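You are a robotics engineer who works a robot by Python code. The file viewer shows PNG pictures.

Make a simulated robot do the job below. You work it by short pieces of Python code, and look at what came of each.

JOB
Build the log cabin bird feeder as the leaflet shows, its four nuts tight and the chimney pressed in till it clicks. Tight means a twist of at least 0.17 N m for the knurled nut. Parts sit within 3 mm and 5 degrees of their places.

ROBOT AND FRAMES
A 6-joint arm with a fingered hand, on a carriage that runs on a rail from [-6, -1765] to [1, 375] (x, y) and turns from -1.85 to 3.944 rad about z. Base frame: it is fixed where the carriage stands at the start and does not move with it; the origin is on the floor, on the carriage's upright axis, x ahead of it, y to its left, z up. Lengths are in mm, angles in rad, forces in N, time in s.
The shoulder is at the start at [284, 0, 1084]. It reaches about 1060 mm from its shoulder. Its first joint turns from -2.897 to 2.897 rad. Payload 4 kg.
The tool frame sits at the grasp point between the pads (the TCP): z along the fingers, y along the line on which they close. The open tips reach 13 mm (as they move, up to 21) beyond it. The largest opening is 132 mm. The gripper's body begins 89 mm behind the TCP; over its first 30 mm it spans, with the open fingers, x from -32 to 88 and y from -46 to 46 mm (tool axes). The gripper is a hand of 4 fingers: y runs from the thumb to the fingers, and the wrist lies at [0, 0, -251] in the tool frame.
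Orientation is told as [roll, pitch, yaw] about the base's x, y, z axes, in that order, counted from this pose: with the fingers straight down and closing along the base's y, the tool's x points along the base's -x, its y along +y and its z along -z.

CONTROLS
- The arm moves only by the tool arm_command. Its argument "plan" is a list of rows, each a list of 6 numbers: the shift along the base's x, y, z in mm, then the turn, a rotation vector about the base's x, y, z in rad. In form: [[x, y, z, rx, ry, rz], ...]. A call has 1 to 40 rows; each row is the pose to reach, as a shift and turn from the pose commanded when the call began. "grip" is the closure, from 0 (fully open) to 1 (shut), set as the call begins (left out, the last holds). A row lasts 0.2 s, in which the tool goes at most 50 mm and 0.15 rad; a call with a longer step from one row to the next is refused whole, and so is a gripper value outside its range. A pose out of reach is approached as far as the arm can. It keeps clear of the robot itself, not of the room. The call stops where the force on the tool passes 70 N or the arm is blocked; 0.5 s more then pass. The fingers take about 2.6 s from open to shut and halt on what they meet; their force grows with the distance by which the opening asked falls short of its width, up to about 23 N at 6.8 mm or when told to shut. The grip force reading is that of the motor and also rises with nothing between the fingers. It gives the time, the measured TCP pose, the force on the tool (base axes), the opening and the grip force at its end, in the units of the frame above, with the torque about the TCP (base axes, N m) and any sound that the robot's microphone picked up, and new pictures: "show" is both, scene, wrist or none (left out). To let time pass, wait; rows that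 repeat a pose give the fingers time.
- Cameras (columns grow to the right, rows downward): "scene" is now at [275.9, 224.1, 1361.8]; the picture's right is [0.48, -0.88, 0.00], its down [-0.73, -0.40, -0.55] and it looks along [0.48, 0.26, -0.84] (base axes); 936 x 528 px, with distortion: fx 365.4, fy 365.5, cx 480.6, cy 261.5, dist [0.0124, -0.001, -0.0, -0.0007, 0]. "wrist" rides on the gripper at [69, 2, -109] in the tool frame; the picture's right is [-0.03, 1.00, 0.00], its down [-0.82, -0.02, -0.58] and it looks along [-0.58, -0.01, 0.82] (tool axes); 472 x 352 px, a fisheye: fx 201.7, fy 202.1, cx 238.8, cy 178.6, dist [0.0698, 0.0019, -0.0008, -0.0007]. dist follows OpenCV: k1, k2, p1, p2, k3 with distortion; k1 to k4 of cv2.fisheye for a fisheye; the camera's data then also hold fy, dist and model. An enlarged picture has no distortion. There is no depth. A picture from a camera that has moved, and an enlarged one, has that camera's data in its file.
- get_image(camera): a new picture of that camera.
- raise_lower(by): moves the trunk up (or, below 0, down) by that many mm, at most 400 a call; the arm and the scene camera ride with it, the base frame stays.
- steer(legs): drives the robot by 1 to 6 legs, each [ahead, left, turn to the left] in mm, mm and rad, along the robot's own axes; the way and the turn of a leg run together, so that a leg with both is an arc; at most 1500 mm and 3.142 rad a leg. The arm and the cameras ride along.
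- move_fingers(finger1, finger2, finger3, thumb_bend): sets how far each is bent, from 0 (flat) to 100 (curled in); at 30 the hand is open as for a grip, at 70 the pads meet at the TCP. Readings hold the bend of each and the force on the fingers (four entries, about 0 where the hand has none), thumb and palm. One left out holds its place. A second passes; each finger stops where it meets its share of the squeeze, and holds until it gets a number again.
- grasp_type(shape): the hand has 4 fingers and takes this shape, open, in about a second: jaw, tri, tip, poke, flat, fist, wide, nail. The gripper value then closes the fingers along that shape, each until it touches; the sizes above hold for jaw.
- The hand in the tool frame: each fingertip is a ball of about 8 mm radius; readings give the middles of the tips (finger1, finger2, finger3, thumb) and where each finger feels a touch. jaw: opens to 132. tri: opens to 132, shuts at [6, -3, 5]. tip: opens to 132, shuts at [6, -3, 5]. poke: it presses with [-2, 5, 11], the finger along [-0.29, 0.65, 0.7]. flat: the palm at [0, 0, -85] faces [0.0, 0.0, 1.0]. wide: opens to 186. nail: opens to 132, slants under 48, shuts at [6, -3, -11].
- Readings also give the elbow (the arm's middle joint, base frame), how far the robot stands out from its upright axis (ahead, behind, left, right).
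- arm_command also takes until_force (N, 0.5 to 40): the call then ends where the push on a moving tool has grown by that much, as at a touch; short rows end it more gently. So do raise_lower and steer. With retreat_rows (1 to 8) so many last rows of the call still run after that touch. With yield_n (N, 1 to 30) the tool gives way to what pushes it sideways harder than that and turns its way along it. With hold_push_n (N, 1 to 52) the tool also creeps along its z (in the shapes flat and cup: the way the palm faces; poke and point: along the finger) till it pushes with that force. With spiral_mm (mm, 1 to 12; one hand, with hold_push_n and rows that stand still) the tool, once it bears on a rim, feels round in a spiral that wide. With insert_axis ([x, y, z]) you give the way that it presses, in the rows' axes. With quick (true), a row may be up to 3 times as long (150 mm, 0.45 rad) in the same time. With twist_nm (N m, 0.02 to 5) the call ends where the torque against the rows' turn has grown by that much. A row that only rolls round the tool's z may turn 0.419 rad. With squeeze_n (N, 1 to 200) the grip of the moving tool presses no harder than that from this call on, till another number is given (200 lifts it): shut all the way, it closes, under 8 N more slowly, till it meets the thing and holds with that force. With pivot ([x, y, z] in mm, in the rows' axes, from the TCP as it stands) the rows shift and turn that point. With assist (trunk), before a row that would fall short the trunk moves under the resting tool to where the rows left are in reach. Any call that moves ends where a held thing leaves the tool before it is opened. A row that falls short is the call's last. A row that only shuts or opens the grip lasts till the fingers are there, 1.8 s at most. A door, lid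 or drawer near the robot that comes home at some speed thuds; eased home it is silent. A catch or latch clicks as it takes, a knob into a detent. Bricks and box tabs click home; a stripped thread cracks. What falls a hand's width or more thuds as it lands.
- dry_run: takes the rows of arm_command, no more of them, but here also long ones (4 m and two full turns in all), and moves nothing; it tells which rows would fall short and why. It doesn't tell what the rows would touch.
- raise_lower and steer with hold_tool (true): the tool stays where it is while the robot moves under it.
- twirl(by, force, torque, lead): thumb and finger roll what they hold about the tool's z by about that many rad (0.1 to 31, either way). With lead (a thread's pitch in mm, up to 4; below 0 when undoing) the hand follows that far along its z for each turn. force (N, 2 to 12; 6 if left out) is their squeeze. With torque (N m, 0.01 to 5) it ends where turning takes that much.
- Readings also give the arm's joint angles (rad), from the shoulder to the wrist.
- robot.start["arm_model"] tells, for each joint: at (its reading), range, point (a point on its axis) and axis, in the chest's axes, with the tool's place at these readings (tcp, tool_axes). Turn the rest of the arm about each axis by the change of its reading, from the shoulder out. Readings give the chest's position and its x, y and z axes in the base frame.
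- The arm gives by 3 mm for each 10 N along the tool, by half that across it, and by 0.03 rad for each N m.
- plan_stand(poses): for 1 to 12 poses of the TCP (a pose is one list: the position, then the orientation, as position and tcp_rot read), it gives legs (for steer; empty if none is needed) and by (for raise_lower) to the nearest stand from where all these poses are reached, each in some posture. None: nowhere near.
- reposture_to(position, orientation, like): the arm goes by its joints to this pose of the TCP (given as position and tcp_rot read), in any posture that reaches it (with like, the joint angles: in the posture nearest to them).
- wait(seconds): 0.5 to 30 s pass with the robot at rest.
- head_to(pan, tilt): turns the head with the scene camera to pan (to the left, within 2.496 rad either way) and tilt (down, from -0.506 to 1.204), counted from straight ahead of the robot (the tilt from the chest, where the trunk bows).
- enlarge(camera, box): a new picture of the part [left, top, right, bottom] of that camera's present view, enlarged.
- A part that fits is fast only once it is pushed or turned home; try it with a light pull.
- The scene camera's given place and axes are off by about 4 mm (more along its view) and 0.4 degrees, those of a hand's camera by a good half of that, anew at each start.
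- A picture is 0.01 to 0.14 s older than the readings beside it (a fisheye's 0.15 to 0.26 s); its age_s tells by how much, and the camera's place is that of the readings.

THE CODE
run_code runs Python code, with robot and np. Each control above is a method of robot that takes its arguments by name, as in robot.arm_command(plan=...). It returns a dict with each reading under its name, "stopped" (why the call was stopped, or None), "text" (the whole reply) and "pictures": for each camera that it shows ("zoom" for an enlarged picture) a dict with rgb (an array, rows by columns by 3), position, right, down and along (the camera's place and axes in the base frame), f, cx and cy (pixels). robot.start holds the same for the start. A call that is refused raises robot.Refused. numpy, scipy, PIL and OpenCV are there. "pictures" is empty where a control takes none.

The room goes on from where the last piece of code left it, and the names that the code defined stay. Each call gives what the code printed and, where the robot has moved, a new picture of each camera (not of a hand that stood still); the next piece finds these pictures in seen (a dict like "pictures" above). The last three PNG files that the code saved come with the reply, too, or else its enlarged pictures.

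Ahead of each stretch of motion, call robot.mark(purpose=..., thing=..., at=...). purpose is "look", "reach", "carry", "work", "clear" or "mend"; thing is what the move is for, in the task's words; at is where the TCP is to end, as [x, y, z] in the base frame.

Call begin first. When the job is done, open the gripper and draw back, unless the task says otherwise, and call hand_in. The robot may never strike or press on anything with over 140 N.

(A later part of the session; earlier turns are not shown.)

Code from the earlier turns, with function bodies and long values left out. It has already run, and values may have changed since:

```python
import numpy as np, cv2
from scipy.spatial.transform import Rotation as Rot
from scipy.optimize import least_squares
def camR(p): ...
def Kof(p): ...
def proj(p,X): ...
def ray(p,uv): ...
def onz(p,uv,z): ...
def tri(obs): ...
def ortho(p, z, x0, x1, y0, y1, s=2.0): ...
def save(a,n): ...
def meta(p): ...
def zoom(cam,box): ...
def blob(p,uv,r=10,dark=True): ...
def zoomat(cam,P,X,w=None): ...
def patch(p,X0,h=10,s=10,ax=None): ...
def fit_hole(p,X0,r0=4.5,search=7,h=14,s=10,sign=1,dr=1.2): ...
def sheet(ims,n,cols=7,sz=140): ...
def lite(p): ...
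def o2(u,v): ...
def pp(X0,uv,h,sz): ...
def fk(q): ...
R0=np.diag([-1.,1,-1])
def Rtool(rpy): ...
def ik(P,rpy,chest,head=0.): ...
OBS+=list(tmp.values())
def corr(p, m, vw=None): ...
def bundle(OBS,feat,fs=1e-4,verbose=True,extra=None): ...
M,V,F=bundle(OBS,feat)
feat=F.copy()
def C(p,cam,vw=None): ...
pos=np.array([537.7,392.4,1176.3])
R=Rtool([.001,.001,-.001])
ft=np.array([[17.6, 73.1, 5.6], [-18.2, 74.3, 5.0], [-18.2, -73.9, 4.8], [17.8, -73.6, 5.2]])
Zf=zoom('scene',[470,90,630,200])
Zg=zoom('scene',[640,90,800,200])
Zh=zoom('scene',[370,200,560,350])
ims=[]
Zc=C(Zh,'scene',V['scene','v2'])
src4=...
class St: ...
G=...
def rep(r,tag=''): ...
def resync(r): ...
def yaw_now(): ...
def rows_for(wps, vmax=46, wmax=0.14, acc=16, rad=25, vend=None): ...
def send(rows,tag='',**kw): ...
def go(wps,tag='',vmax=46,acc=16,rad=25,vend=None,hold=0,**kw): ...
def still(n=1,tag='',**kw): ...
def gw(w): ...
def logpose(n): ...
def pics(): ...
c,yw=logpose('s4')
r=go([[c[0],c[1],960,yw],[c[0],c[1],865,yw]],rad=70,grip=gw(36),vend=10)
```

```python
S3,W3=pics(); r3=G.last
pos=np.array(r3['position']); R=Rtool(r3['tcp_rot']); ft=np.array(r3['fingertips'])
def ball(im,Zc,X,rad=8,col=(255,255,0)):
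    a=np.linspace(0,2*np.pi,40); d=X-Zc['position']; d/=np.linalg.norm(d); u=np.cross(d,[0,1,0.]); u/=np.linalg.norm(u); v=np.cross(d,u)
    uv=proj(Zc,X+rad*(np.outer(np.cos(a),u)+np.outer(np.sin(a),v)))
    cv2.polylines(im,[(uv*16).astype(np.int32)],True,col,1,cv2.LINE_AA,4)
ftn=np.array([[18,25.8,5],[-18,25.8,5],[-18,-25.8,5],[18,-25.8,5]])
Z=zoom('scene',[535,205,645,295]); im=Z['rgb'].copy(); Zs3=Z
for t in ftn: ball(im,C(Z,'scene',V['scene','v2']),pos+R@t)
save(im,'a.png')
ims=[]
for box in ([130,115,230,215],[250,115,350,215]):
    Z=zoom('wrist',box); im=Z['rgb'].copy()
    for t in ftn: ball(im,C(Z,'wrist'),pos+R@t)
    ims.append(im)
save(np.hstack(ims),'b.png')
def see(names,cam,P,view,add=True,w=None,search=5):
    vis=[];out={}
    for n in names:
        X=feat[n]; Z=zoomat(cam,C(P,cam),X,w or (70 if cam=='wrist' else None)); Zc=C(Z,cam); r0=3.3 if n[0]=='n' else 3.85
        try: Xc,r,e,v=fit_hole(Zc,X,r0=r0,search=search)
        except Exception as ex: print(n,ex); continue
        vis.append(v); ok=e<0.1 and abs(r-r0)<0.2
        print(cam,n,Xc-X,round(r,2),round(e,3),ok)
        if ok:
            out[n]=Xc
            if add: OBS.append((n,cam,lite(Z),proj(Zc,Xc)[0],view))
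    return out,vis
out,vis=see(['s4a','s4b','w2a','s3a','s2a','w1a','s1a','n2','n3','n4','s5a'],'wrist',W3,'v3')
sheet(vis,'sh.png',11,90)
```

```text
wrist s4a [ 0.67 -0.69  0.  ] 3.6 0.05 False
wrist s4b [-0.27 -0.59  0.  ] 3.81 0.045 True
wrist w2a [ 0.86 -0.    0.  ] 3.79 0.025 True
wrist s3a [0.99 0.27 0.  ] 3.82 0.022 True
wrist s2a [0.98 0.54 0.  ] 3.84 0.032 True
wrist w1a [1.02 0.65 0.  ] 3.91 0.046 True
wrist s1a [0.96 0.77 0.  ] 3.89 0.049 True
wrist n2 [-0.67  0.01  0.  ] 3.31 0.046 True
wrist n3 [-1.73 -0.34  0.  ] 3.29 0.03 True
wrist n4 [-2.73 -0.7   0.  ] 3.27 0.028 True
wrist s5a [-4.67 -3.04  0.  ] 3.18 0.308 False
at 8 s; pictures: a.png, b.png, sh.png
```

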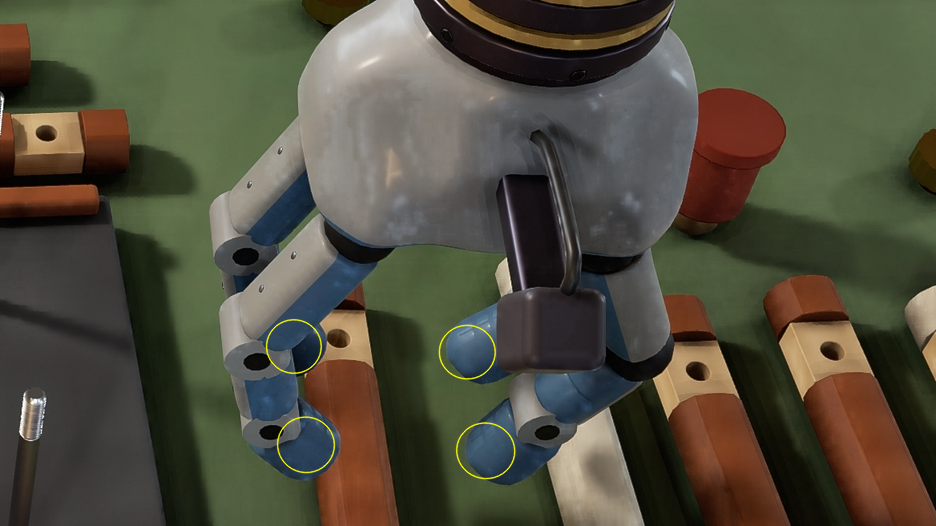

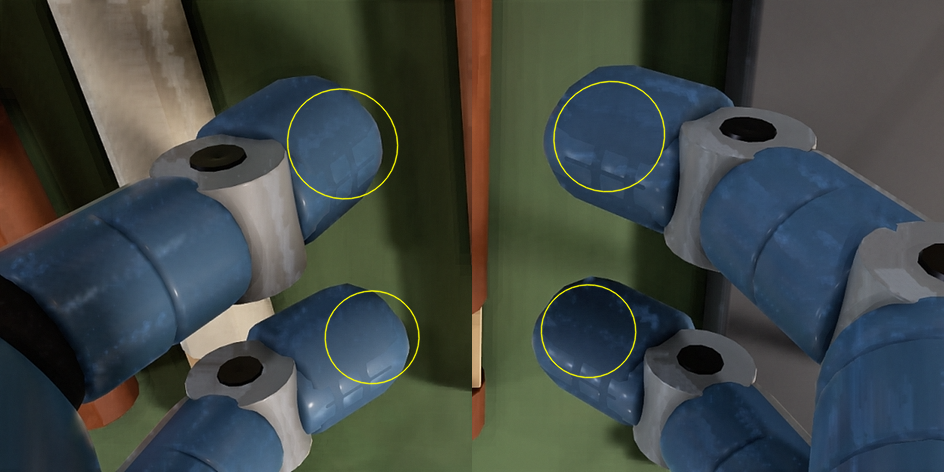

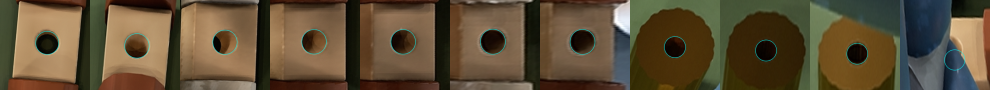

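```python
Z=zoomat('wrist',C(W3,'wrist'),feat['s4a'],70); Zc=C(Z,'wrist'); Xc,r_,e,v=fit_hole(Zc,feat['s4a'],3.7); OBS.append(('s4a','wrist',lite(Z),proj(Zc,Xc)[0],'v3'))
M,V,F=bundle(OBS,feat); feat=F.copy()
for n in ['s4a','s4b','r_nr','r_fr','r_nl','r_fl']: print(n,F[n])
ZL=zoom('wrist',[130,115,230,215]); ZR=zoom('wrist',[250,115,350,215])
Zs=C(Zs3,'scene',V['scene','v2'])
for n,(Zw,a,b) in dict(thumbDIP=(ZL,(218,157),(547,432)),f1DIP=(ZR,(276,129),(272,433)),f1PIP=(ZR,(478,262),(258,362))).items():
    X,res=tri([(C(Zw,'wrist'),a),(Zs,b)]); print(n,R.T@(X-pos),res)
Wc=C(W3,'wrist'); print('cam in tool',R.T@(Wc['position']-pos))
# inner edges of the tips in the wrist picture, at their known depth
for Zw,uv,xt in ((ZL,(381,146),18),(ZL,(410,340),-18),(ZR,(72,138),18),(ZR,(61,332),-18)):
    Zc=C(Zw,'wrist'); d=R.T@ray(Zc,uv); o=R.T@(Zc['position']-pos); t=((np.array([xt,5])-o[[0,2]])@d[[0,2]])/(d[[0,2]]@d[[0,2]]); print(o+t*d)
```

```text
cost 13.5 n 474
[0.29 3.31 3.05] [ 0.06  0.18 -0.  ] -0.0
[-1.85 -1.16 -3.25] [ 0.02 -0.11  0.07] 0.0
('scene', 'v1') [0.08 0.01 0.  ] [-0.11  0.02  0.04] rms mm 0.05 max 0.12
('scene', 'v2') [-0.08  0.02  0.03] [ 0.12  0.01 -0.04] rms mm 0.05 max 0.08
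('wrist', 'v1') [-0.42 -0.06  0.17] [ 0.08 -0.87  0.19] rms mm 0.08 max 0.15
('wrist', 'v2') [0.17 0.04 0.47] [ 0.17  0.3  -0.56] rms mm 0.1 max 0.2
('wrist', 'v3') [ 0.18 -0.01 -0.88] [-0.25  0.44  0.39] rms mm 0.06 max 0.11
s4a [600.21 340.99 819.1 ]
s4b [709.76 330.92 819.08]
r_nr [622.06 447.56 915.26]
r_fr [732.08 447.06 915.26]
r_nl [622.76 607.55 915.24]
r_fl [732.77 607.05 915.24]
thumbDIP [ 27.06 -36.28 -17.1 ] [0.06 0.06]
f1DIP [ 27.37  39.17 -13.24] [0.23 0.23]
f1PIP [ 27.47  48.12 -45.  ] [0.08 0.08]
cam in tool [  70.95    0.76 -111.05]
[ 17.9  -20.19   4.96]
[-18.44 -19.31   4.66]
[18.28 16.5   5.13]
[-17.95  16.5    5.03]
at 8 s; pictures: 216_zoom.png, 217_zoom.png, 218_zoom.png
```

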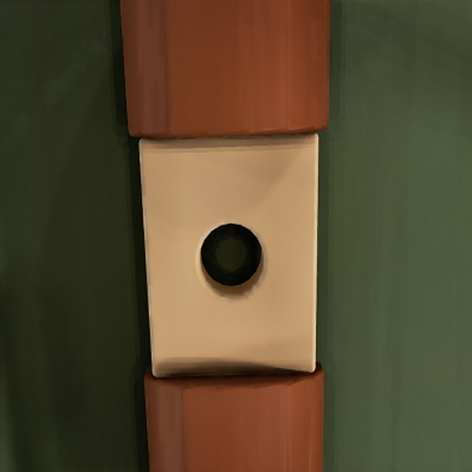

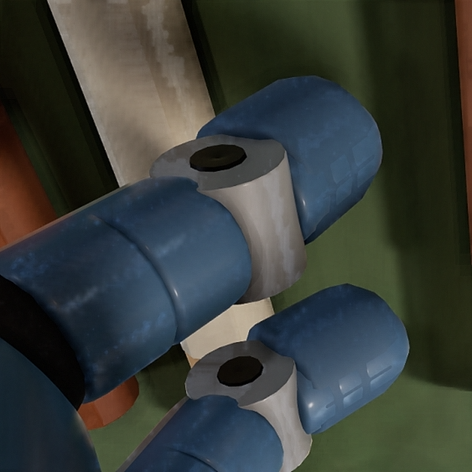

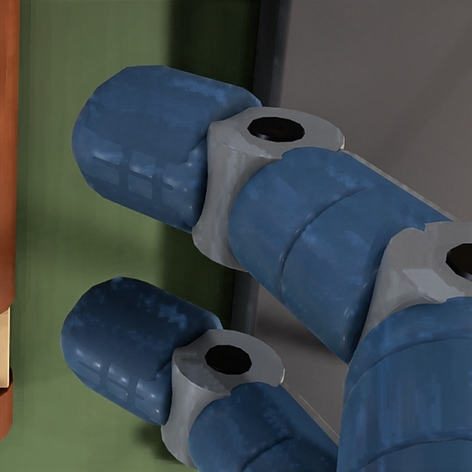

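```python
ex=lambda F,M:[(M[1,0]+0.25)/0.2]
M,V,F=bundle(OBS,feat,extra=ex); feat=F.copy()
c,yw=logpose('s4'); print(c,yw)
r=go([[c[0],c[1],819,yw]],vmax=20,acc=10,vend=6)
r=still(1,'close',grip=1.0); print(r['fingertips'],r['finger forces'])
```

```text
cost 14.7 n 475
[-1.11  4.09  4.44] [0.06 0.2  0.01] -0.0
[-0.31 -2.12 -2.12] [ 0.01 -0.13  0.09] 0.0
('scene', 'v1') [ 0.17 -0.12  0.22] [-0.04  0.09 -0.02] rms mm 0.05 max 0.12
('scene', 'v2') [-0.18  0.16 -0.18] [ 0.05 -0.06  0.02] rms mm 0.05 max 0.09
('wrist', 'v1') [-0.45 -0.08  0.15] [ 0.11 -0.89  0.19] rms mm 0.08 max 0.15
('wrist', 'v2') [0.12 0.07 0.53] [ 0.14  0.32 -0.55] rms mm 0.1 max 0.2
('wrist', 'v3') [ 0.06 -0.05 -0.89] [-0.24  0.43  0.39] rms mm 0.07 max 0.12
[654.99 337.34 817.61] -0.09204250872417796
 t 9.1 pos [656.1, 335.2, 818.9] rot [0.002, -0.001, -0.091] F [0.6, 0.1, 0.4] M [0.02, 0.01, -0.01] w 35.6 gf 0.1 
    joints allow a turn about the tool's z of [4.538, -1.571]
close t 10.7 pos [655.8, 335.2, 818.5] rot [0.002, -0.001, -0.091] F [-0.6, -0.1, -0.1] M [-0.02, -0.01, -0.03] w 18.8 gf 22.9 
    mean force [-0.23, 0.03, 0.11]
    touch [[18.2, 11.8, 5.3], [-18.7, 11.2, 5.1], [-17.9, -11.2, 5.1], [18.3, -10.3, 5.6]]
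    joints allow a turn about the tool's z of [4.538, -1.571]
[[17.9, 17.1, 4.0], [-17.0, 16.0, 4.4], [-18.0, -15.8, 3.7], [17.4, -15.2, 4.0]] [20.0, 19.7, 18.5, 0.0, 20.0, 0.0]
at 11 s; pictures: scene, wrist
```

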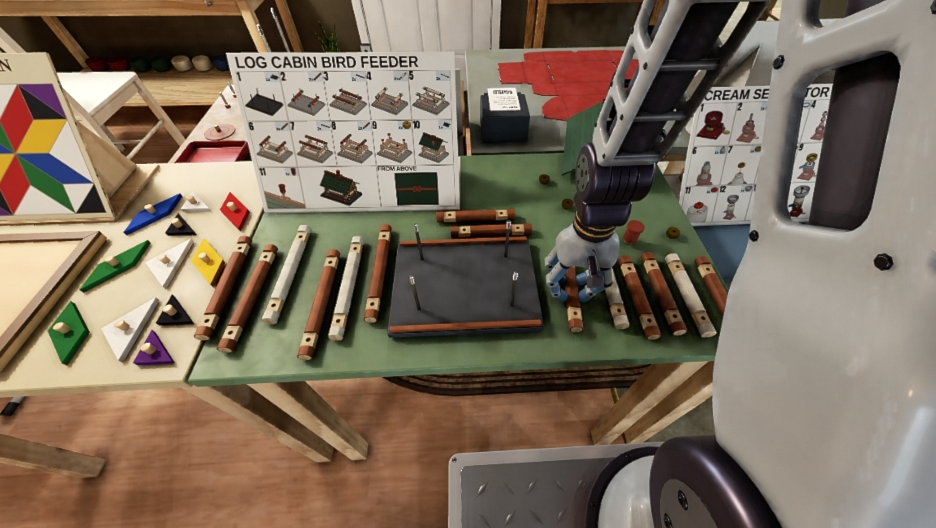

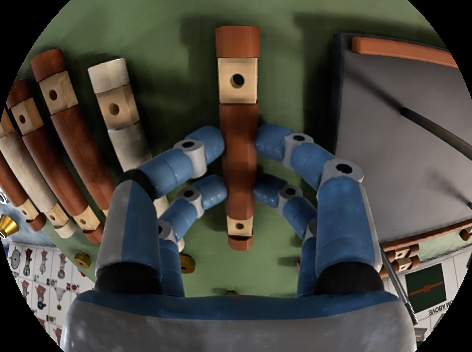

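```python
S4,W4=pics(); r4=G.last
out,vis=see(['w2a','s3a','s2a','w1a','s1a','n4'],'wrist',W4,'v4')
o2_,v2_=see(['s4a'],'scene',S4,'v2',add=False); vis+=v2_
def held(W,r,L,zt=-0.0,show=None,vw=None):
    # holes of the held log in the tool frame (plane z_tool=zt)
    pos=np.array(r['position']); R=Rtool(r['tcp_rot']); Wc=C(W,'wrist',vw); res=[]
    for xt in (L/2,-L/2):
        X=pos+R@[xt,0,zt]; Z=zoomat('wrist',Wc,X,70); Zc=C(Z,'wrist',vw)
        Xc,rr,e,v=fit_hole(Zc,X,3.7,search=6)
        if show is not None: show.append(v)
        res.append((R.T@(Zc['position']-pos),R.T@ray(Zc,proj(Zc,Xc)[0]),rr,e,Z,Zc,Xc))
    o=res[0][0]; d0,d1=res[0][1],res[1][1]
    h=L/np.linalg.norm(d0/d0[2]-d1/d1[2])
    A,B=o+d0/d0[2]*h,o+d1/d1[2]*h
    print('held: near',A,'far',B,'r',round(res[0][2],2),round(res[1][2],2),'e',round(res[0][3],3),round(res[1][3],3))
    return A,B,res
A,B,res=held(W4,r4,110,0.5,vis)
pos=np.array(r4['position']); R=Rtool(r4['tcp_rot']); print(pos+R@A,pos+R@B,feat['s4a'],feat['s4b'])
sheet(vis,'sh.png',9,110)
M,V,F=bundle(OBS,feat,extra=ex); feat=F.copy()
for n in ['s4a','s4b','r_nr','r_fr','r_nl','r_fl']: print(n,F[n])
```

```text
wrist w2a [-0.18  0.5   0.  ] 3.81 0.026 True
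wrist s3a [-0.2   0.18  0.  ] 3.93 0.049 True
wrist s2a [-0.17 -0.1   0.  ] 4.0 0.046 True
wrist w1a [-0.03 -0.21  0.  ] 3.92 0.078 True
wrist s1a [5. 0. 0.] 3.85 nan False
wrist n4 [1.48 3.04 0.  ] 3.11 0.403 False
scene s4a [ 0.52 -1.31  0.  ] 3.7 0.128 False
held: near [56.47  1.92 -0.39] far [-53.52   0.2   -0.39] r 3.52 3.64 e 0.094 0.218
[599.74 342.24 818.84] [709.12 330.54 818.95] [600.21 342.39 817.61] [709.76 332.28 817.6 ]
cost 17.0 n 493
[-1.11  4.17  4.65] [ 0.06  0.17 -0.  ] -0.0
[-0.32 -2.15 -1.74] [ 0.01 -0.1   0.08] 0.0
('scene', 'v1') [ 0.19 -0.13  0.29] [0.  0.1 0. ] rms mm 0.05 max 0.1
('scene', 'v2') [-0.2   0.17 -0.24] [ 0.01 -0.07 -0.  ] rms mm 0.05 max 0.1
('wrist', 'v1') [-0.39 -0.06  0.15] [ 0.07 -0.79  0.11] rms mm 0.08 max 0.16
('wrist', 'v2') [0.2  0.04 0.38] [ 0.16  0.29 -0.74] rms mm 0.1 max 0.18
('wrist', 'v3') [ 0.29 -0.06 -1.12] [-0.16  0.42  0.24] rms mm 0.06 max 0.1
('wrist', 'v4') [-0.41  0.02  0.21] [-0.06 -0.04  0.39] rms mm 0.06 max 0.09
s4a [600.29 342.65 817.46]
s4b [709.84 332.59 817.44]
r_nr [622.12 449.19 913.63]
r_fr [732.14 448.7  913.62]
r_nl [622.81 609.17 913.61]
r_fl [732.82 608.69 913.61]
at 11 s; pictures: sh.png
```

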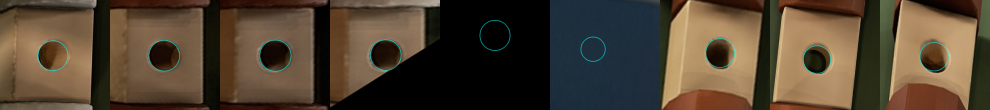

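```python
a=zoom('wrist',[190,15,290,115]); b=zoom('wrist',[205,195,275,265])
save(np.hstack([a['rgb'],b['rgb']]),'a.png')
Z=zoom('scene',[520,260,640,340]); save(Z['rgb'],'b.png')
```

```text
at 11 s; pictures: a.png, b.png
```

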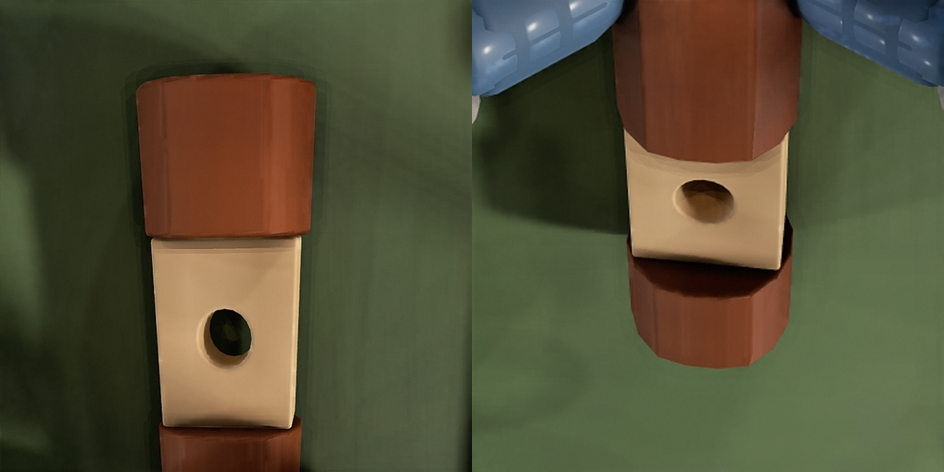

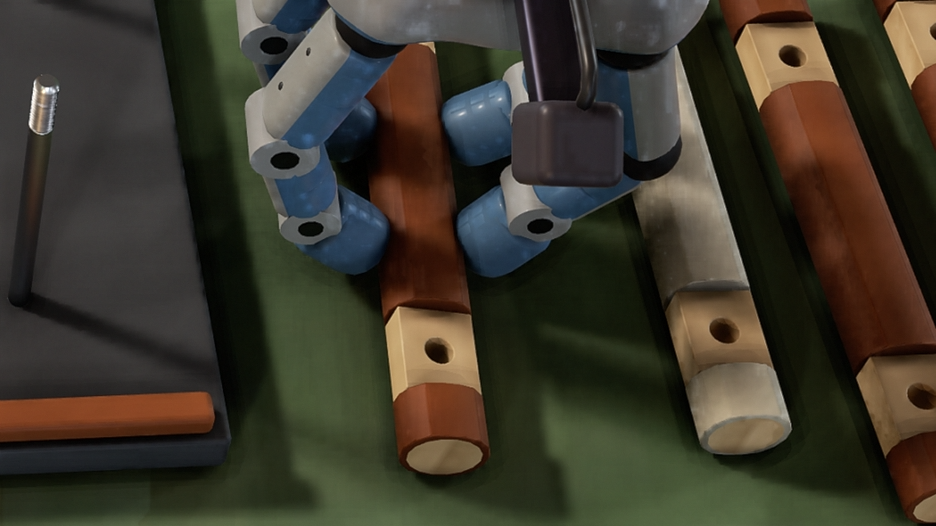

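```python
for l in G.log: print(l['position'],l['tcp_rot'],l['joint angles'],l['chest position'],l['robot x, y, heading'])
print(G.cmd,G.R.as_euler('xyz'))
print(G.log[-1]['text'])
pos=np.array(r4['position']); R=Rtool(r4['tcp_rot'])
# notch corners in the two enlarged wrist pictures
ac,bc=C(a,'wrist'),C(b,'wrist')
obs=[(ac,(151,238),(1,1,-1)),(ac,(301,237),(1,1,1)),(ac,(162,427),(1,-1,-1)),(ac,(294,425),(1,-1,1)),(bc,(631-472,257),(-1,-1,-1)),(bc,(781-472,269),(-1,-1,1))]
def model(x,k): 
    Rl=Rot.from_euler('xyz',x[3:6]).as_matrix(); return x[:3]+Rl@np.array([k[0]*55+k[1]*x[6],k[2]*x[7],-5.5])
s=least_squares(lambda x:np.r_[np.concatenate([proj(z,pos+R@model(x,k))[0]-uv for z,uv,k in obs]),x[4]*1000],[0,0,5,0,0,0,12,10])
print(s.x,np.degrees(s.x[3:6]),s.fun)
```

```text
[655.2, 335.5, 865.7] [0.002, -0.001, -0.091] [-0.005, 0.412, 0.0, 2.386, 0.003, 0.344, -1.477] [284.6, 335.2, 1085.3] [2.0, 333.6, -0.002]
[656.1, 335.2, 818.9] [0.002, -0.001, -0.091] [-0.005, 0.536, 0.0, 2.386, 0.003, 0.22, -1.478] [284.5, 335.2, 1085.3] [2.0, 333.6, -0.002]
[655.8, 335.2, 818.5] [0.002, -0.001, -0.091] [-0.005, 0.538, 0.0, 2.388, 0.003, 0.218, -1.478] [284.6, 335.2, 1085.2] [2.0, 333.6, -0.002]
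[654.99 337.34 819.  ] [ 0.    0.   -0.09]
time: 10.7
position: [655.8, 335.2, 818.5]
tcp_rot: [0.002, -0.001, -0.091]
wrist_force: [-0.6, -0.1, -0.1]
mean force: [-0.23, 0.03, 0.11]
moment: [-0.02, -0.01, -0.03]
grip_width: 18.8
grip_force: 22.9
shape: jaw
bend: [65.0, 66.0, 66.0, 65.0]
finger forces: [20.0, 19.7, 18.5, 0.0, 20.0, 0.0]
fingertips: [[17.9, 17.1, 4.0], [-17.0, 16.0, 4.4], [-18.0, -15.8, 3.7], [17.4, -15.2, 4.0]]
touch: [[18.2, 11.8, 5.3], [-18.7, 11.2, 5.1], [-17.9, -11.2, 5.1], [18.3, -10.3, 5.6]]
joint angles: [-0.005, 0.538, 0.0, 2.388, 0.003, 0.218, -1.478]
elbow: [535.9, 334.3, 1430.9]
joints allow a turn about the tool's z of: [4.538, -1.571]
trunk travel left (down, up): [-400.0, 228.0]
robot x, y, heading: [2.0, 333.6, -0.002]
stands out: [701.0, 300.0, 271.0, 2330.0]
chest position: [284.6, 335.2, 1085.2]
chest axes: [[1.0, -0.0017, 0.0], [0.0017, 1.0, 0.0], [0.0, 0.0, 1.0]]
head pan, tilt: [-0.051, 0.901]
[ 1.15  1.55  5.4  -0.1  -0.    0.02 11.98 10.04] [-5.51 -0.    0.93] [-0.57  0.3   0.2  -0.25  0.59 -1.93 -0.29  1.85  0.04  0.51  0.07 -0.51 -0.03]
at 11 s; pictures: none, as the robot has not moved
```

```python
def place_pose(cen,yaw_l,roll_l,ra,rb,zc):
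    # cen: log centre in tool frame; yaw_l, roll_l: its turn about tool z and x; ra near rod (tool +x side), rb the other
    a,b=feat[ra],feat[rb]; yw=np.arctan2(b[1]-a[1],b[0]-a[0])
    Rlog=Rot.from_euler('z',yw).as_matrix()@R0
    Rh=Rlog@Rot.from_euler('xyz',[roll_l,0,yaw_l]).as_matrix().T
    e=Rot.from_matrix(Rh@R0).as_euler('xyz'); P=np.r_[(a[:2]+b[:2])/2,zc]-Rh@np.array(cen)
    return np.r_[P,e[2],e[0],e[1]]
cen=[1.3,1.6,5.3]
T=place_pose(cen,0.016,-0.10,'r_nr','r_fr',914.5+5+5.5); print(T)
robot.mark(purpose='carry',thing='short brown log onto the right rods (step 2)',at=[T[0],T[1],833])
p=G.cmd
r=go([[p[0],p[1],955,yaw_now()],[T[0],T[1],955,*T[3:]],T],rad=[(60,40),(40,12)],vend=8,vmax=40)
print(G.cmd,r['fingertips'])
```

```text
[678.45 447.89 930.43   0.01  -0.1    0.  ]
 t 13.2 pos [680.3, 447.0, 930.0] rot [-0.099, 0.0, 0.011] F [0.0, 0.2, -0.3] M [0.01, 0.02, 0.0] w 18.9 gf 22.8 
    touch [[18.3, 11.4, 5.3], [-17.9, 11.0, 5.2], [-17.9, -10.9, 5.1], [18.0, -9.6, 5.6]]
    joints allow a turn about the tool's z of [4.014, -1.92]
[678.45 447.89 930.43] [[17.9, 17.1, 4.0], [-17.0, 16.0, 4.4], [-17.8, -15.3, 3.8], [17.4, -15.2, 4.0]]
at 13 s; pictures: scene, wrist
```

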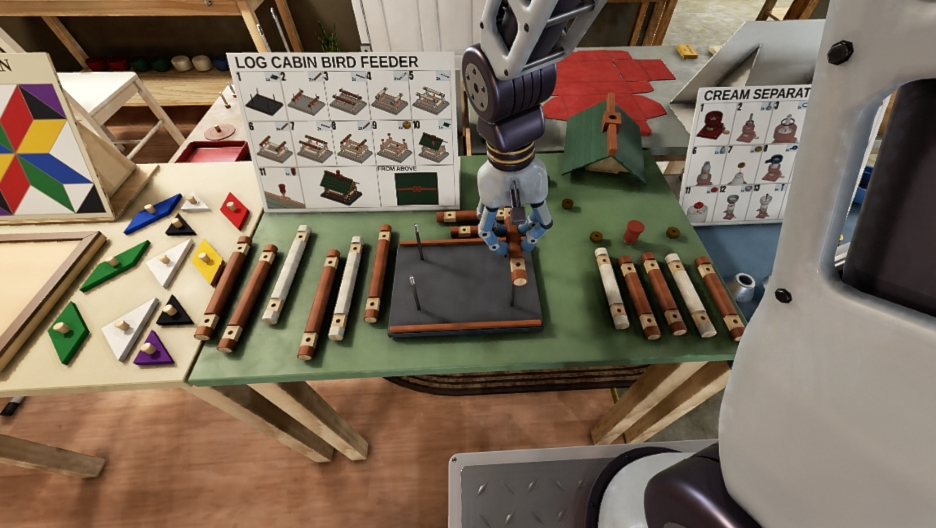

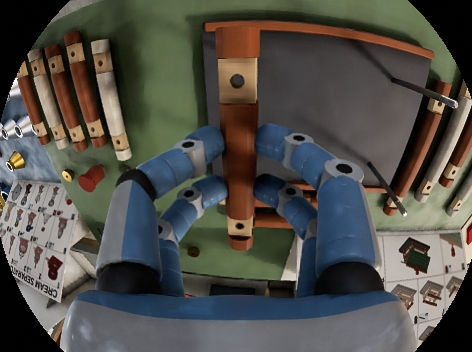

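```python
S5,W5=pics(); r5=G.last
out,vis=see(['w2a','w2b','s3a','s3b','s2a','w1a','s1a','n1','L1a','W1a','L2a','L1b'],'wrist',W5,'v5')
M,V,F=bundle(OBS,feat,extra=ex); feat=F.copy()
A,B,res=held(W5,r5,110,-0.3,vis,V['wrist','v5'])
pos=np.array(r5['position']); R=Rtool(r5['tcp_rot']); print(pos+R@A,pos+R@B,feat['r_nr'],feat['r_fr'])
Z=zoomat('wrist',C(W5,'wrist'),pos+R@A,30); im=Z['rgb'].copy(); Zc=C(Z,'wrist',V['wrist','v5'])
def ring(im,Zc,X,rad,col=(0,255,255)):
    a=np.linspace(0,2*np.pi,40); uv=proj(Zc,X+rad*np.c_[np.cos(a),np.sin(a),0*a]); cv2.polylines(im,[(uv*16).astype(np.int32)],True,col,1,cv2.LINE_AA,4)
ring(im,Zc,feat['r_nr'],2.0)
Z2=zoomat('wrist',C(W5,'wrist'),pos+R@B,30)
save(np.hstack([im,Z2['rgb']]),'a.png')
Zs=zoom('scene',[455,215,580,315]); im=Zs['rgb'].copy(); Zc=C(Zs,'scene',V['scene','v2'])
for X in (pos+R@A,pos+R@B): ring(im,Zc,X,3.85)
for n in ('r_nr','r_fr'): ring(im,Zc,feat[n],2,(255,0,255))
save(im,'b.png'); sheet(vis,'sh.png',14,80)
```

```text
wrist w2a [0.64 1.11 0.  ] 3.84 0.028 True
wrist w2b [0.76 1.23 0.  ] 3.82 0.037 True
wrist s3a [0.66 1.06 0.  ] 3.89 0.055 True
wrist s3b [0.7  1.22 0.  ] 3.8 0.051 True
wrist s2a [0.67 1.02 0.  ] 3.9 0.048 True
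wrist w1a [0.74 1.21 0.  ] 3.82 0.073 True
wrist s1a [0.81 1.2  0.  ] 3.83 0.07 True
wrist n1 [0.96 1.05 0.  ] 3.29 0.045 True
wrist L1a [0.51 1.76 0.  ] 3.96 0.075 True
wrist W1a [0.43 1.86 0.  ] 3.94 0.07 True
wrist L2a [5. 0. 0.] 3.85 nan False
wrist L1b [-1.93 -2.56  0.  ] 4.62 0.208 False
cost 20.8 n 529
[-1.4   5.4   5.64] [ 0.06  0.17 -0.01] -0.0
[-0.3  -3.47 -0.59] [ 0.01 -0.11  0.08] 0.0
('scene', 'v1') [ 0.14 -0.12  0.26] [0.01 0.08 0.01] rms mm 0.05 max 0.11
('scene', 'v2') [-0.15  0.17 -0.21] [ 0.   -0.05 -0.02] rms mm 0.05 max 0.1
('wrist', 'v1') [-0.23  0.03  0.15] [-0.03 -0.53  0.16] rms mm 0.08 max 0.16
('wrist', 'v2') [0.39 0.14 0.36] [ 0.08  0.53 -0.72] rms mm 0.11 max 0.19
('wrist', 'v3') [ 0.49  0.04 -1.12] [-0.23  0.57  0.19] rms mm 0.07 max 0.11
('wrist', 'v4') [-0.24  0.12  0.27] [-0.09 -0.    0.35] rms mm 0.05 max 0.08
('wrist', 'v5') [-0.65 -0.45 -0.01] [ 0.28 -0.65  0.02] rms mm 0.05 max 0.1
held: near [56.46  1.31  1.41] far [-53.53  -0.33   1.41] r 3.49 3.73 e 0.074 0.049
[623.83 447.55 928.47] [733.83 447.12 928.63] [621.83 449.46 912.  ] [731.84 448.98 912.  ]
at 13 s; pictures: a.png, b.png, sh.png
```

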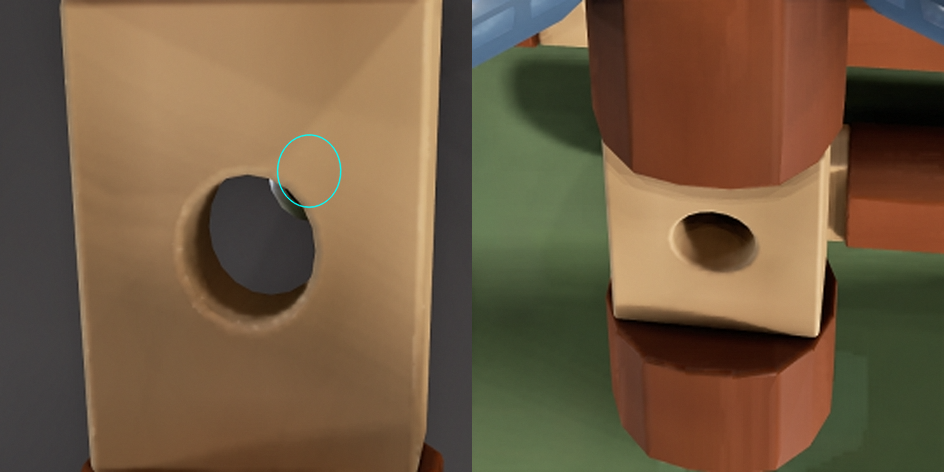

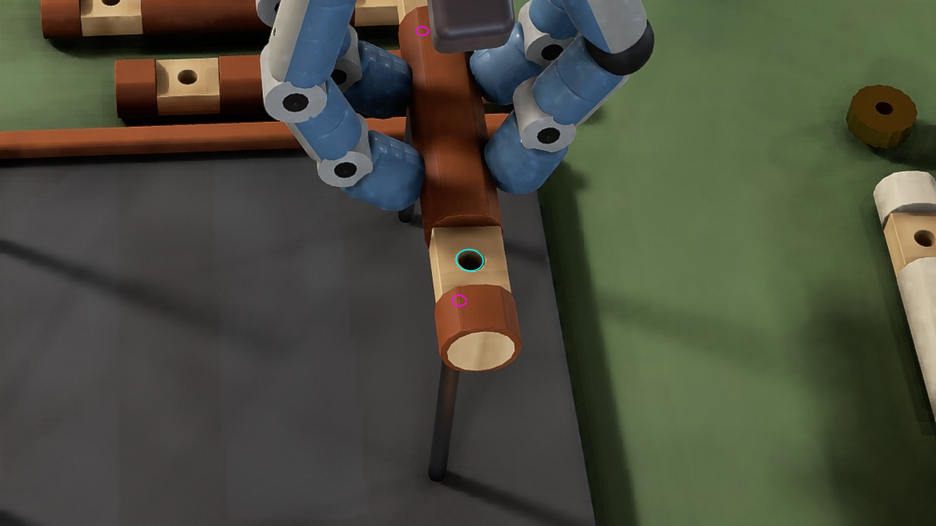

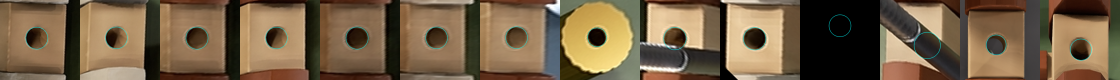

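```python
r=send([[-1.2,1.1,-1,0,0,0],[-2.0,1.8,-2.5,0,0,0]]); print(G.cmd,r['joint angles'],r5['joint angles'])
S6,W6=pics()
pos=np.array(r['position']); R=Rtool(r['tcp_rot'])
Z=zoomat('wrist',C(W6,'wrist'),pos+R@A,30); im=Z['rgb'].copy(); Zc=C(Z,'wrist'); ring(im,Zc,feat['r_nr'],2.0); save(im,'a.png')
out,vis=see(['w2a','w2b','s3a','s3b','s2a','n1'],'wrist',W6,'v6',add=False)
```

```text
t 13.8 pos [676.8, 448.7, 927.9] rot [-0.097, -0.001, 0.009] F [-0.2, -0.6, 0.3] M [-0.01, 0.02, 0.02] w 18.9 gf 23.0 
    touch [[17.6, 11.2, 4.7], [-17.8, 10.5, 4.8], [-18.3, -11.0, 5.2], [17.5, -9.9, 6.0]]
    joints allow a turn about the tool's z of [4.014, -1.92]
[676.45 449.69 927.93] [-0.342, 0.337, 0.0, 2.229, -0.162, 0.614, -1.108] [-0.335, 0.335, 0.0, 2.218, -0.161, 0.625, -1.115]
wrist w2a [-1.91  0.87  0.  ] 3.84 0.029 True
wrist w2b [-1.72  0.93  0.  ] 3.81 0.029 True
wrist s3a [-2.1   0.62  0.  ] 3.88 0.049 True
wrist s3b [-1.8   0.83  0.  ] 3.82 0.063 True
wrist s2a [-2.14  0.57  0.  ] 3.88 0.052 True
wrist n1 [-1.83  0.8   0.  ] 3.29 0.028 True
at 14 s; pictures: scene, wrist, a.png
```

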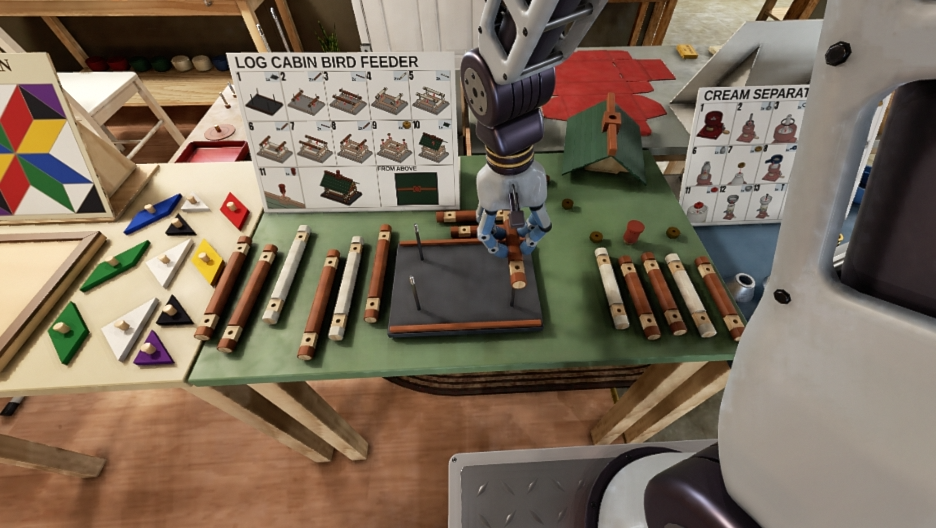

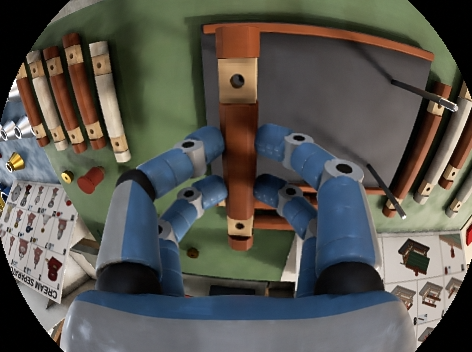

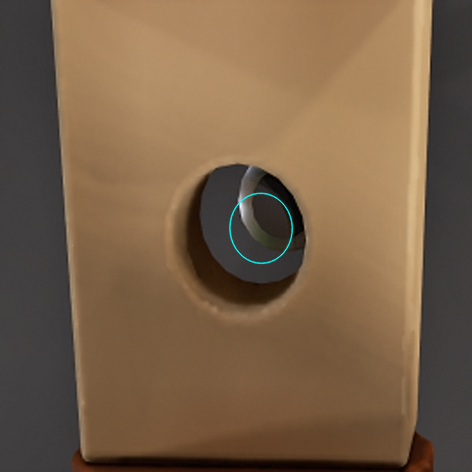

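```python
r6=G.last
for W_,r_ in ((W3,r3),(W4,r4),(W5,r5),(W6,r6)):
    R_=Rtool(r_['tcp_rot']); print(R_.T@(W_['position']-np.array(r_['position'])), Rot.from_matrix(R_.T@camR(W_).T).as_euler('xyz',degrees=True))
out,vis=see(['w2a','w2b','s3a','s3b','s2a','w1a','s1a','n1','L1a','W1a'],'wrist',W6,'v6')
OBS.append(('r_nr','wrist',lite(Z),np.array([284,203.]),'v6'))
M,V,F=bundle(OBS,feat,extra=ex); feat=F.copy()
A,B,res=held(W6,r6,110,1.3,vis,V['wrist','v6'])
print(pos+R@A,pos+R@B,feat['r_nr'],feat['r_fr']); sheet(vis[-2:],'sh.png',2,280)
```

```text
[  68.08    2.53 -109.06] [-35.21  -0.17  91.51]
[  68.57    3.49 -109.96] [-35.17  -0.14  91.47]
[  68.15    3.32 -110.77] [-35.23   0.    91.38]
[  68.47    3.13 -111.5 ] [-35.09  -0.04  91.34]
wrist w2a [-1.91  0.87  0.  ] 3.84 0.025 True
wrist w2b [-1.72  0.93  0.  ] 3.82 0.031 True
wrist s3a [-2.1   0.62  0.  ] 3.88 0.055 True
wrist s3b [-1.8   0.83  0.  ] 3.82 0.073 True
wrist s2a [-2.14  0.56  0.  ] 3.89 0.055 True
wrist w1a [-2.15  0.49  0.  ] 3.88 0.064 True
wrist s1a [-2.19  0.46  0.  ] 3.84 0.069 True
wrist n1 [-1.83  0.8   0.  ] 3.29 0.027 True
wrist L1a [-1.54  2.42  0.  ] 4.02 0.067 True
wrist W1a [-1.43  2.89  0.  ] 3.93 0.062 True
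cost 32.8 n 568
[-1.39  6.8   6.38] [ 0.06  0.12 -0.07] -0.0
[-0.3  -4.61  0.6 ] [-0.02 -0.06  0.  ] 0.0
('scene', 'v1') [ 0.1  -0.15  0.26] [ 0.04 -0.1   0.09] rms mm 0.05 max 0.13
('scene', 'v2') [-0.12  0.2  -0.2 ] [-0.03  0.12 -0.1 ] rms mm 0.05 max 0.1
('wrist', 'v1') [-0.16  0.09  0.19] [ 0.   -0.5   0.34] rms mm 0.09 max 0.22
('wrist', 'v2') [0.47 0.   0.1 ] [ 0.46  0.51 -0.59] rms mm 0.11 max 0.17
('wrist', 'v3') [ 0.69 -0.07 -1.36] [0.   0.56 0.26] rms mm 0.07 max 0.11
('wrist', 'v4') [-0.1  -0.02  0.09] [-0.02 -0.1   0.42] rms mm 0.05 max 0.09
('wrist', 'v5') [-0.31 -0.64 -0.36] [ 0.53 -0.52  0.24] rms mm 0.05 max 0.08
('wrist', 'v6') [-0.89  0.49  1.27] [-1.13  0.03 -0.73] rms mm 0.06 max 0.09
held: near [55.54  0.89  2.83] far [-54.45  -0.43   2.83] r 3.47 3.76 e 0.099 0.05
[621.26 448.81 924.94] [731.26 448.49 925.18] [621.39 449.85 910.38] [731.4  449.5  910.39]
at 14 s; pictures: sh.png
```

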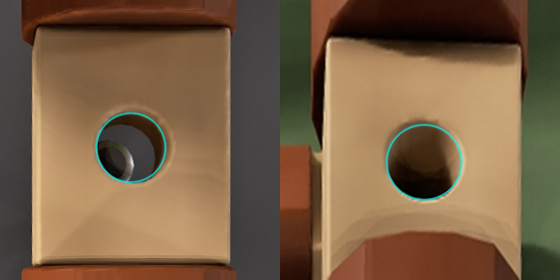

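```python
dz=832-G.cmd[2]
rows=[[0,1.3,-1,0,0,0]]+[[0,1.3,z,0,0,0] for z in np.linspace(-4,dz,20)]
r=send(rows,until_force=5); print(r['fingertips'],r['finger forces'])
Z=zoom('scene',[440,235,580,335])
```

```text
t 15.8 pos [677.8, 449.8, 907.5] rot [-0.1, 0.001, 0.011] F [0.3, 0.1, 1.4] M [-0.01, 0.05, -0.03] w 19.2 gf 22.8 STOP: stopped in row 7: the force on the tool changed by as much as was asked; the commanded pose now lies on the row's line, as far along as the tool got
    touch [[17.8, 12.5, 5.2], [-18.2, 10.7, 4.2], [-17.6, -11.3, 5.0], [18.0, -10.0, 5.6]]
    joints allow a turn about the tool's z of [4.014, -1.92]
    stopped in row 7 the force on the tool changed by as much as was asked; the commanded pose now lies on the row's line, as far along as the tool got
[[18.0, 15.4, 4.4], [-17.0, 16.0, 4.4], [-18.4, -16.9, 4.2], [17.4, -15.2, 4.0]] [20.8, 19.5, 19.0, 0.0, 20.8, 0.0]
at 16 s; pictures: scene, wrist, 281_zoom.png
```

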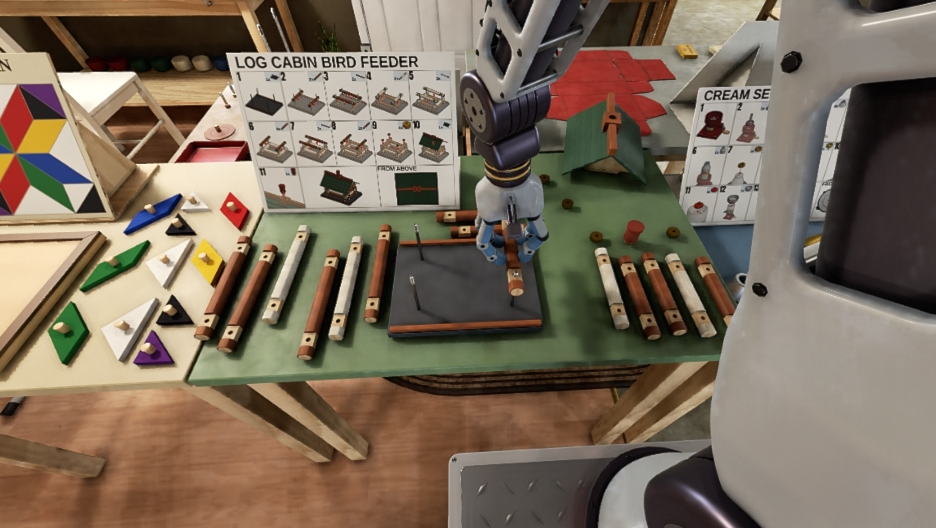

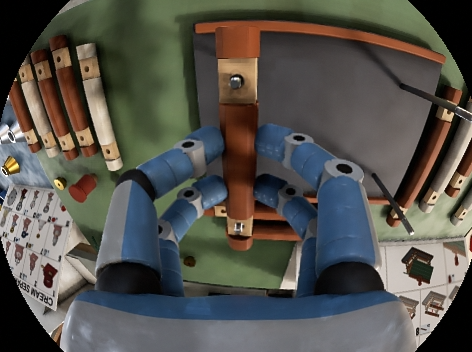

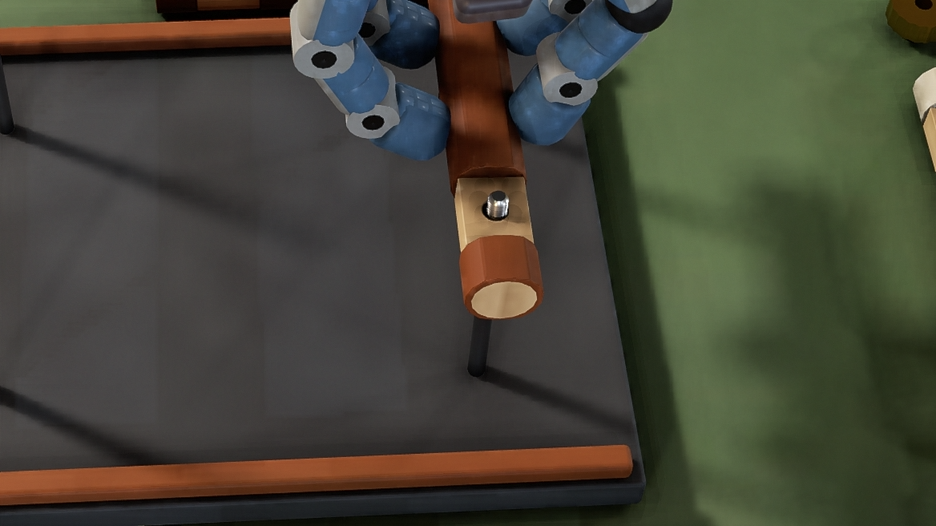

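```python
src5='''
import re
def send(rows,tag='',**kw):
    rows=[[float(round(v,5)) for v in r] for r in rows]
    r=robot.arm_command(plan=rows,**kw)
    st=r['stopped']; m=re.search(r'row (\\d+)',str(st)) if st else None
    if st and m and "row's line" in st:
        k=int(m.group(1))-1; a=np.array(rows[k-1] if k>0 else [0]*6); b=np.array(rows[k]); d=b[:3]-a[:3]
        t=((np.array(r['position'])-G.cmd-a[:3])@d)/max(d@d,1e-9)
        G.cmd=G.cmd+a[:3]+t*d; G.R=Rot.from_rotvec(a[3:]+np.clip(t,0,1)*(b[3:]-a[3:]))*G.R
    elif st or any(k in kw for k in('hold_push_n','yield_n','spiral_mm')): resync(r)
    else:
        G.cmd=G.cmd+np.array(rows[-1][:3]); G.R=Rot.from_rotvec(rows[-1][3:])*G.R
    rep(r,tag); return r
def rep(r,tag=''):
    G.last=r; G.log.append({**{k:v for k,v in r.items() if k not in('pictures',)},'cmd':G.cmd.copy()})
    print(tag,'t',r['time'],'pos',r['position'],'err',np.round(np.array(r['position'])-G.cmd,1),'rot',r['tcp_rot'],'F',r.get('mean force',r['wrist_force']),'M',r['moment'],'w',r['grip_width'],'gf',r['grip_force'],'STOP: '+str(r['stopped'])[:110] if r['stopped'] else '')
    known=('time','position','tcp_rot','wrist_force','moment','grip_width','grip_force','shape','bend','finger forces','fingertips','joint angles','elbow','trunk travel left (down, up)','robot x, y, heading','stands out','chest position','chest axes','head pan, tilt','stopped','text','pictures','touch','mean force')
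    for k in r:
        if k not in known and not k.startswith('joints allow') and not k.startswith('stopped in'): print('   ',k,r[k])
'''
open('hlp.py','a').write(src5); exec(src5)
G.cmd=np.array([676.45,451.0,907.5]); G.R=Rot.from_euler('xyz',[T[4],T[5],T[3]])
a=zoom('wrist',[222,66,252,96]); b=zoom('wrist',[225,212,255,242]); save(np.hstack([a['rgb'],b['rgb']]),'a.png')
dz=832-G.cmd[2]
r=send([[0,0,z,0,0,0] for z in np.linspace(-4,dz,16)],until_force=8); print(r['fingertips'],r['finger forces'])
Z=zoom('scene',[440,235,580,335]); save(Z['rgb'],'b.png')
```

```text
t 19.9 pos [677.0, 449.6, 834.9] err [ 0.5 -1.4  0. ] rot [-0.1, 0.001, 0.011] F [0.4, -0.8, 0.1] M [0.01, 0.01, -0.02] w 19.2 gf 23.2 STOP: stopped in row 16: the force on the tool changed by as much as was asked; the commanded pose now lies on the r
[[18.0, 15.4, 4.4], [-17.0, 16.0, 4.4], [-17.9, -14.8, 4.0], [17.4, -15.2, 4.0]] [20.4, 19.7, 18.6, 0.1, 20.9, 0.0]
at 20 s; pictures: scene, wrist, a.png, b.png
```

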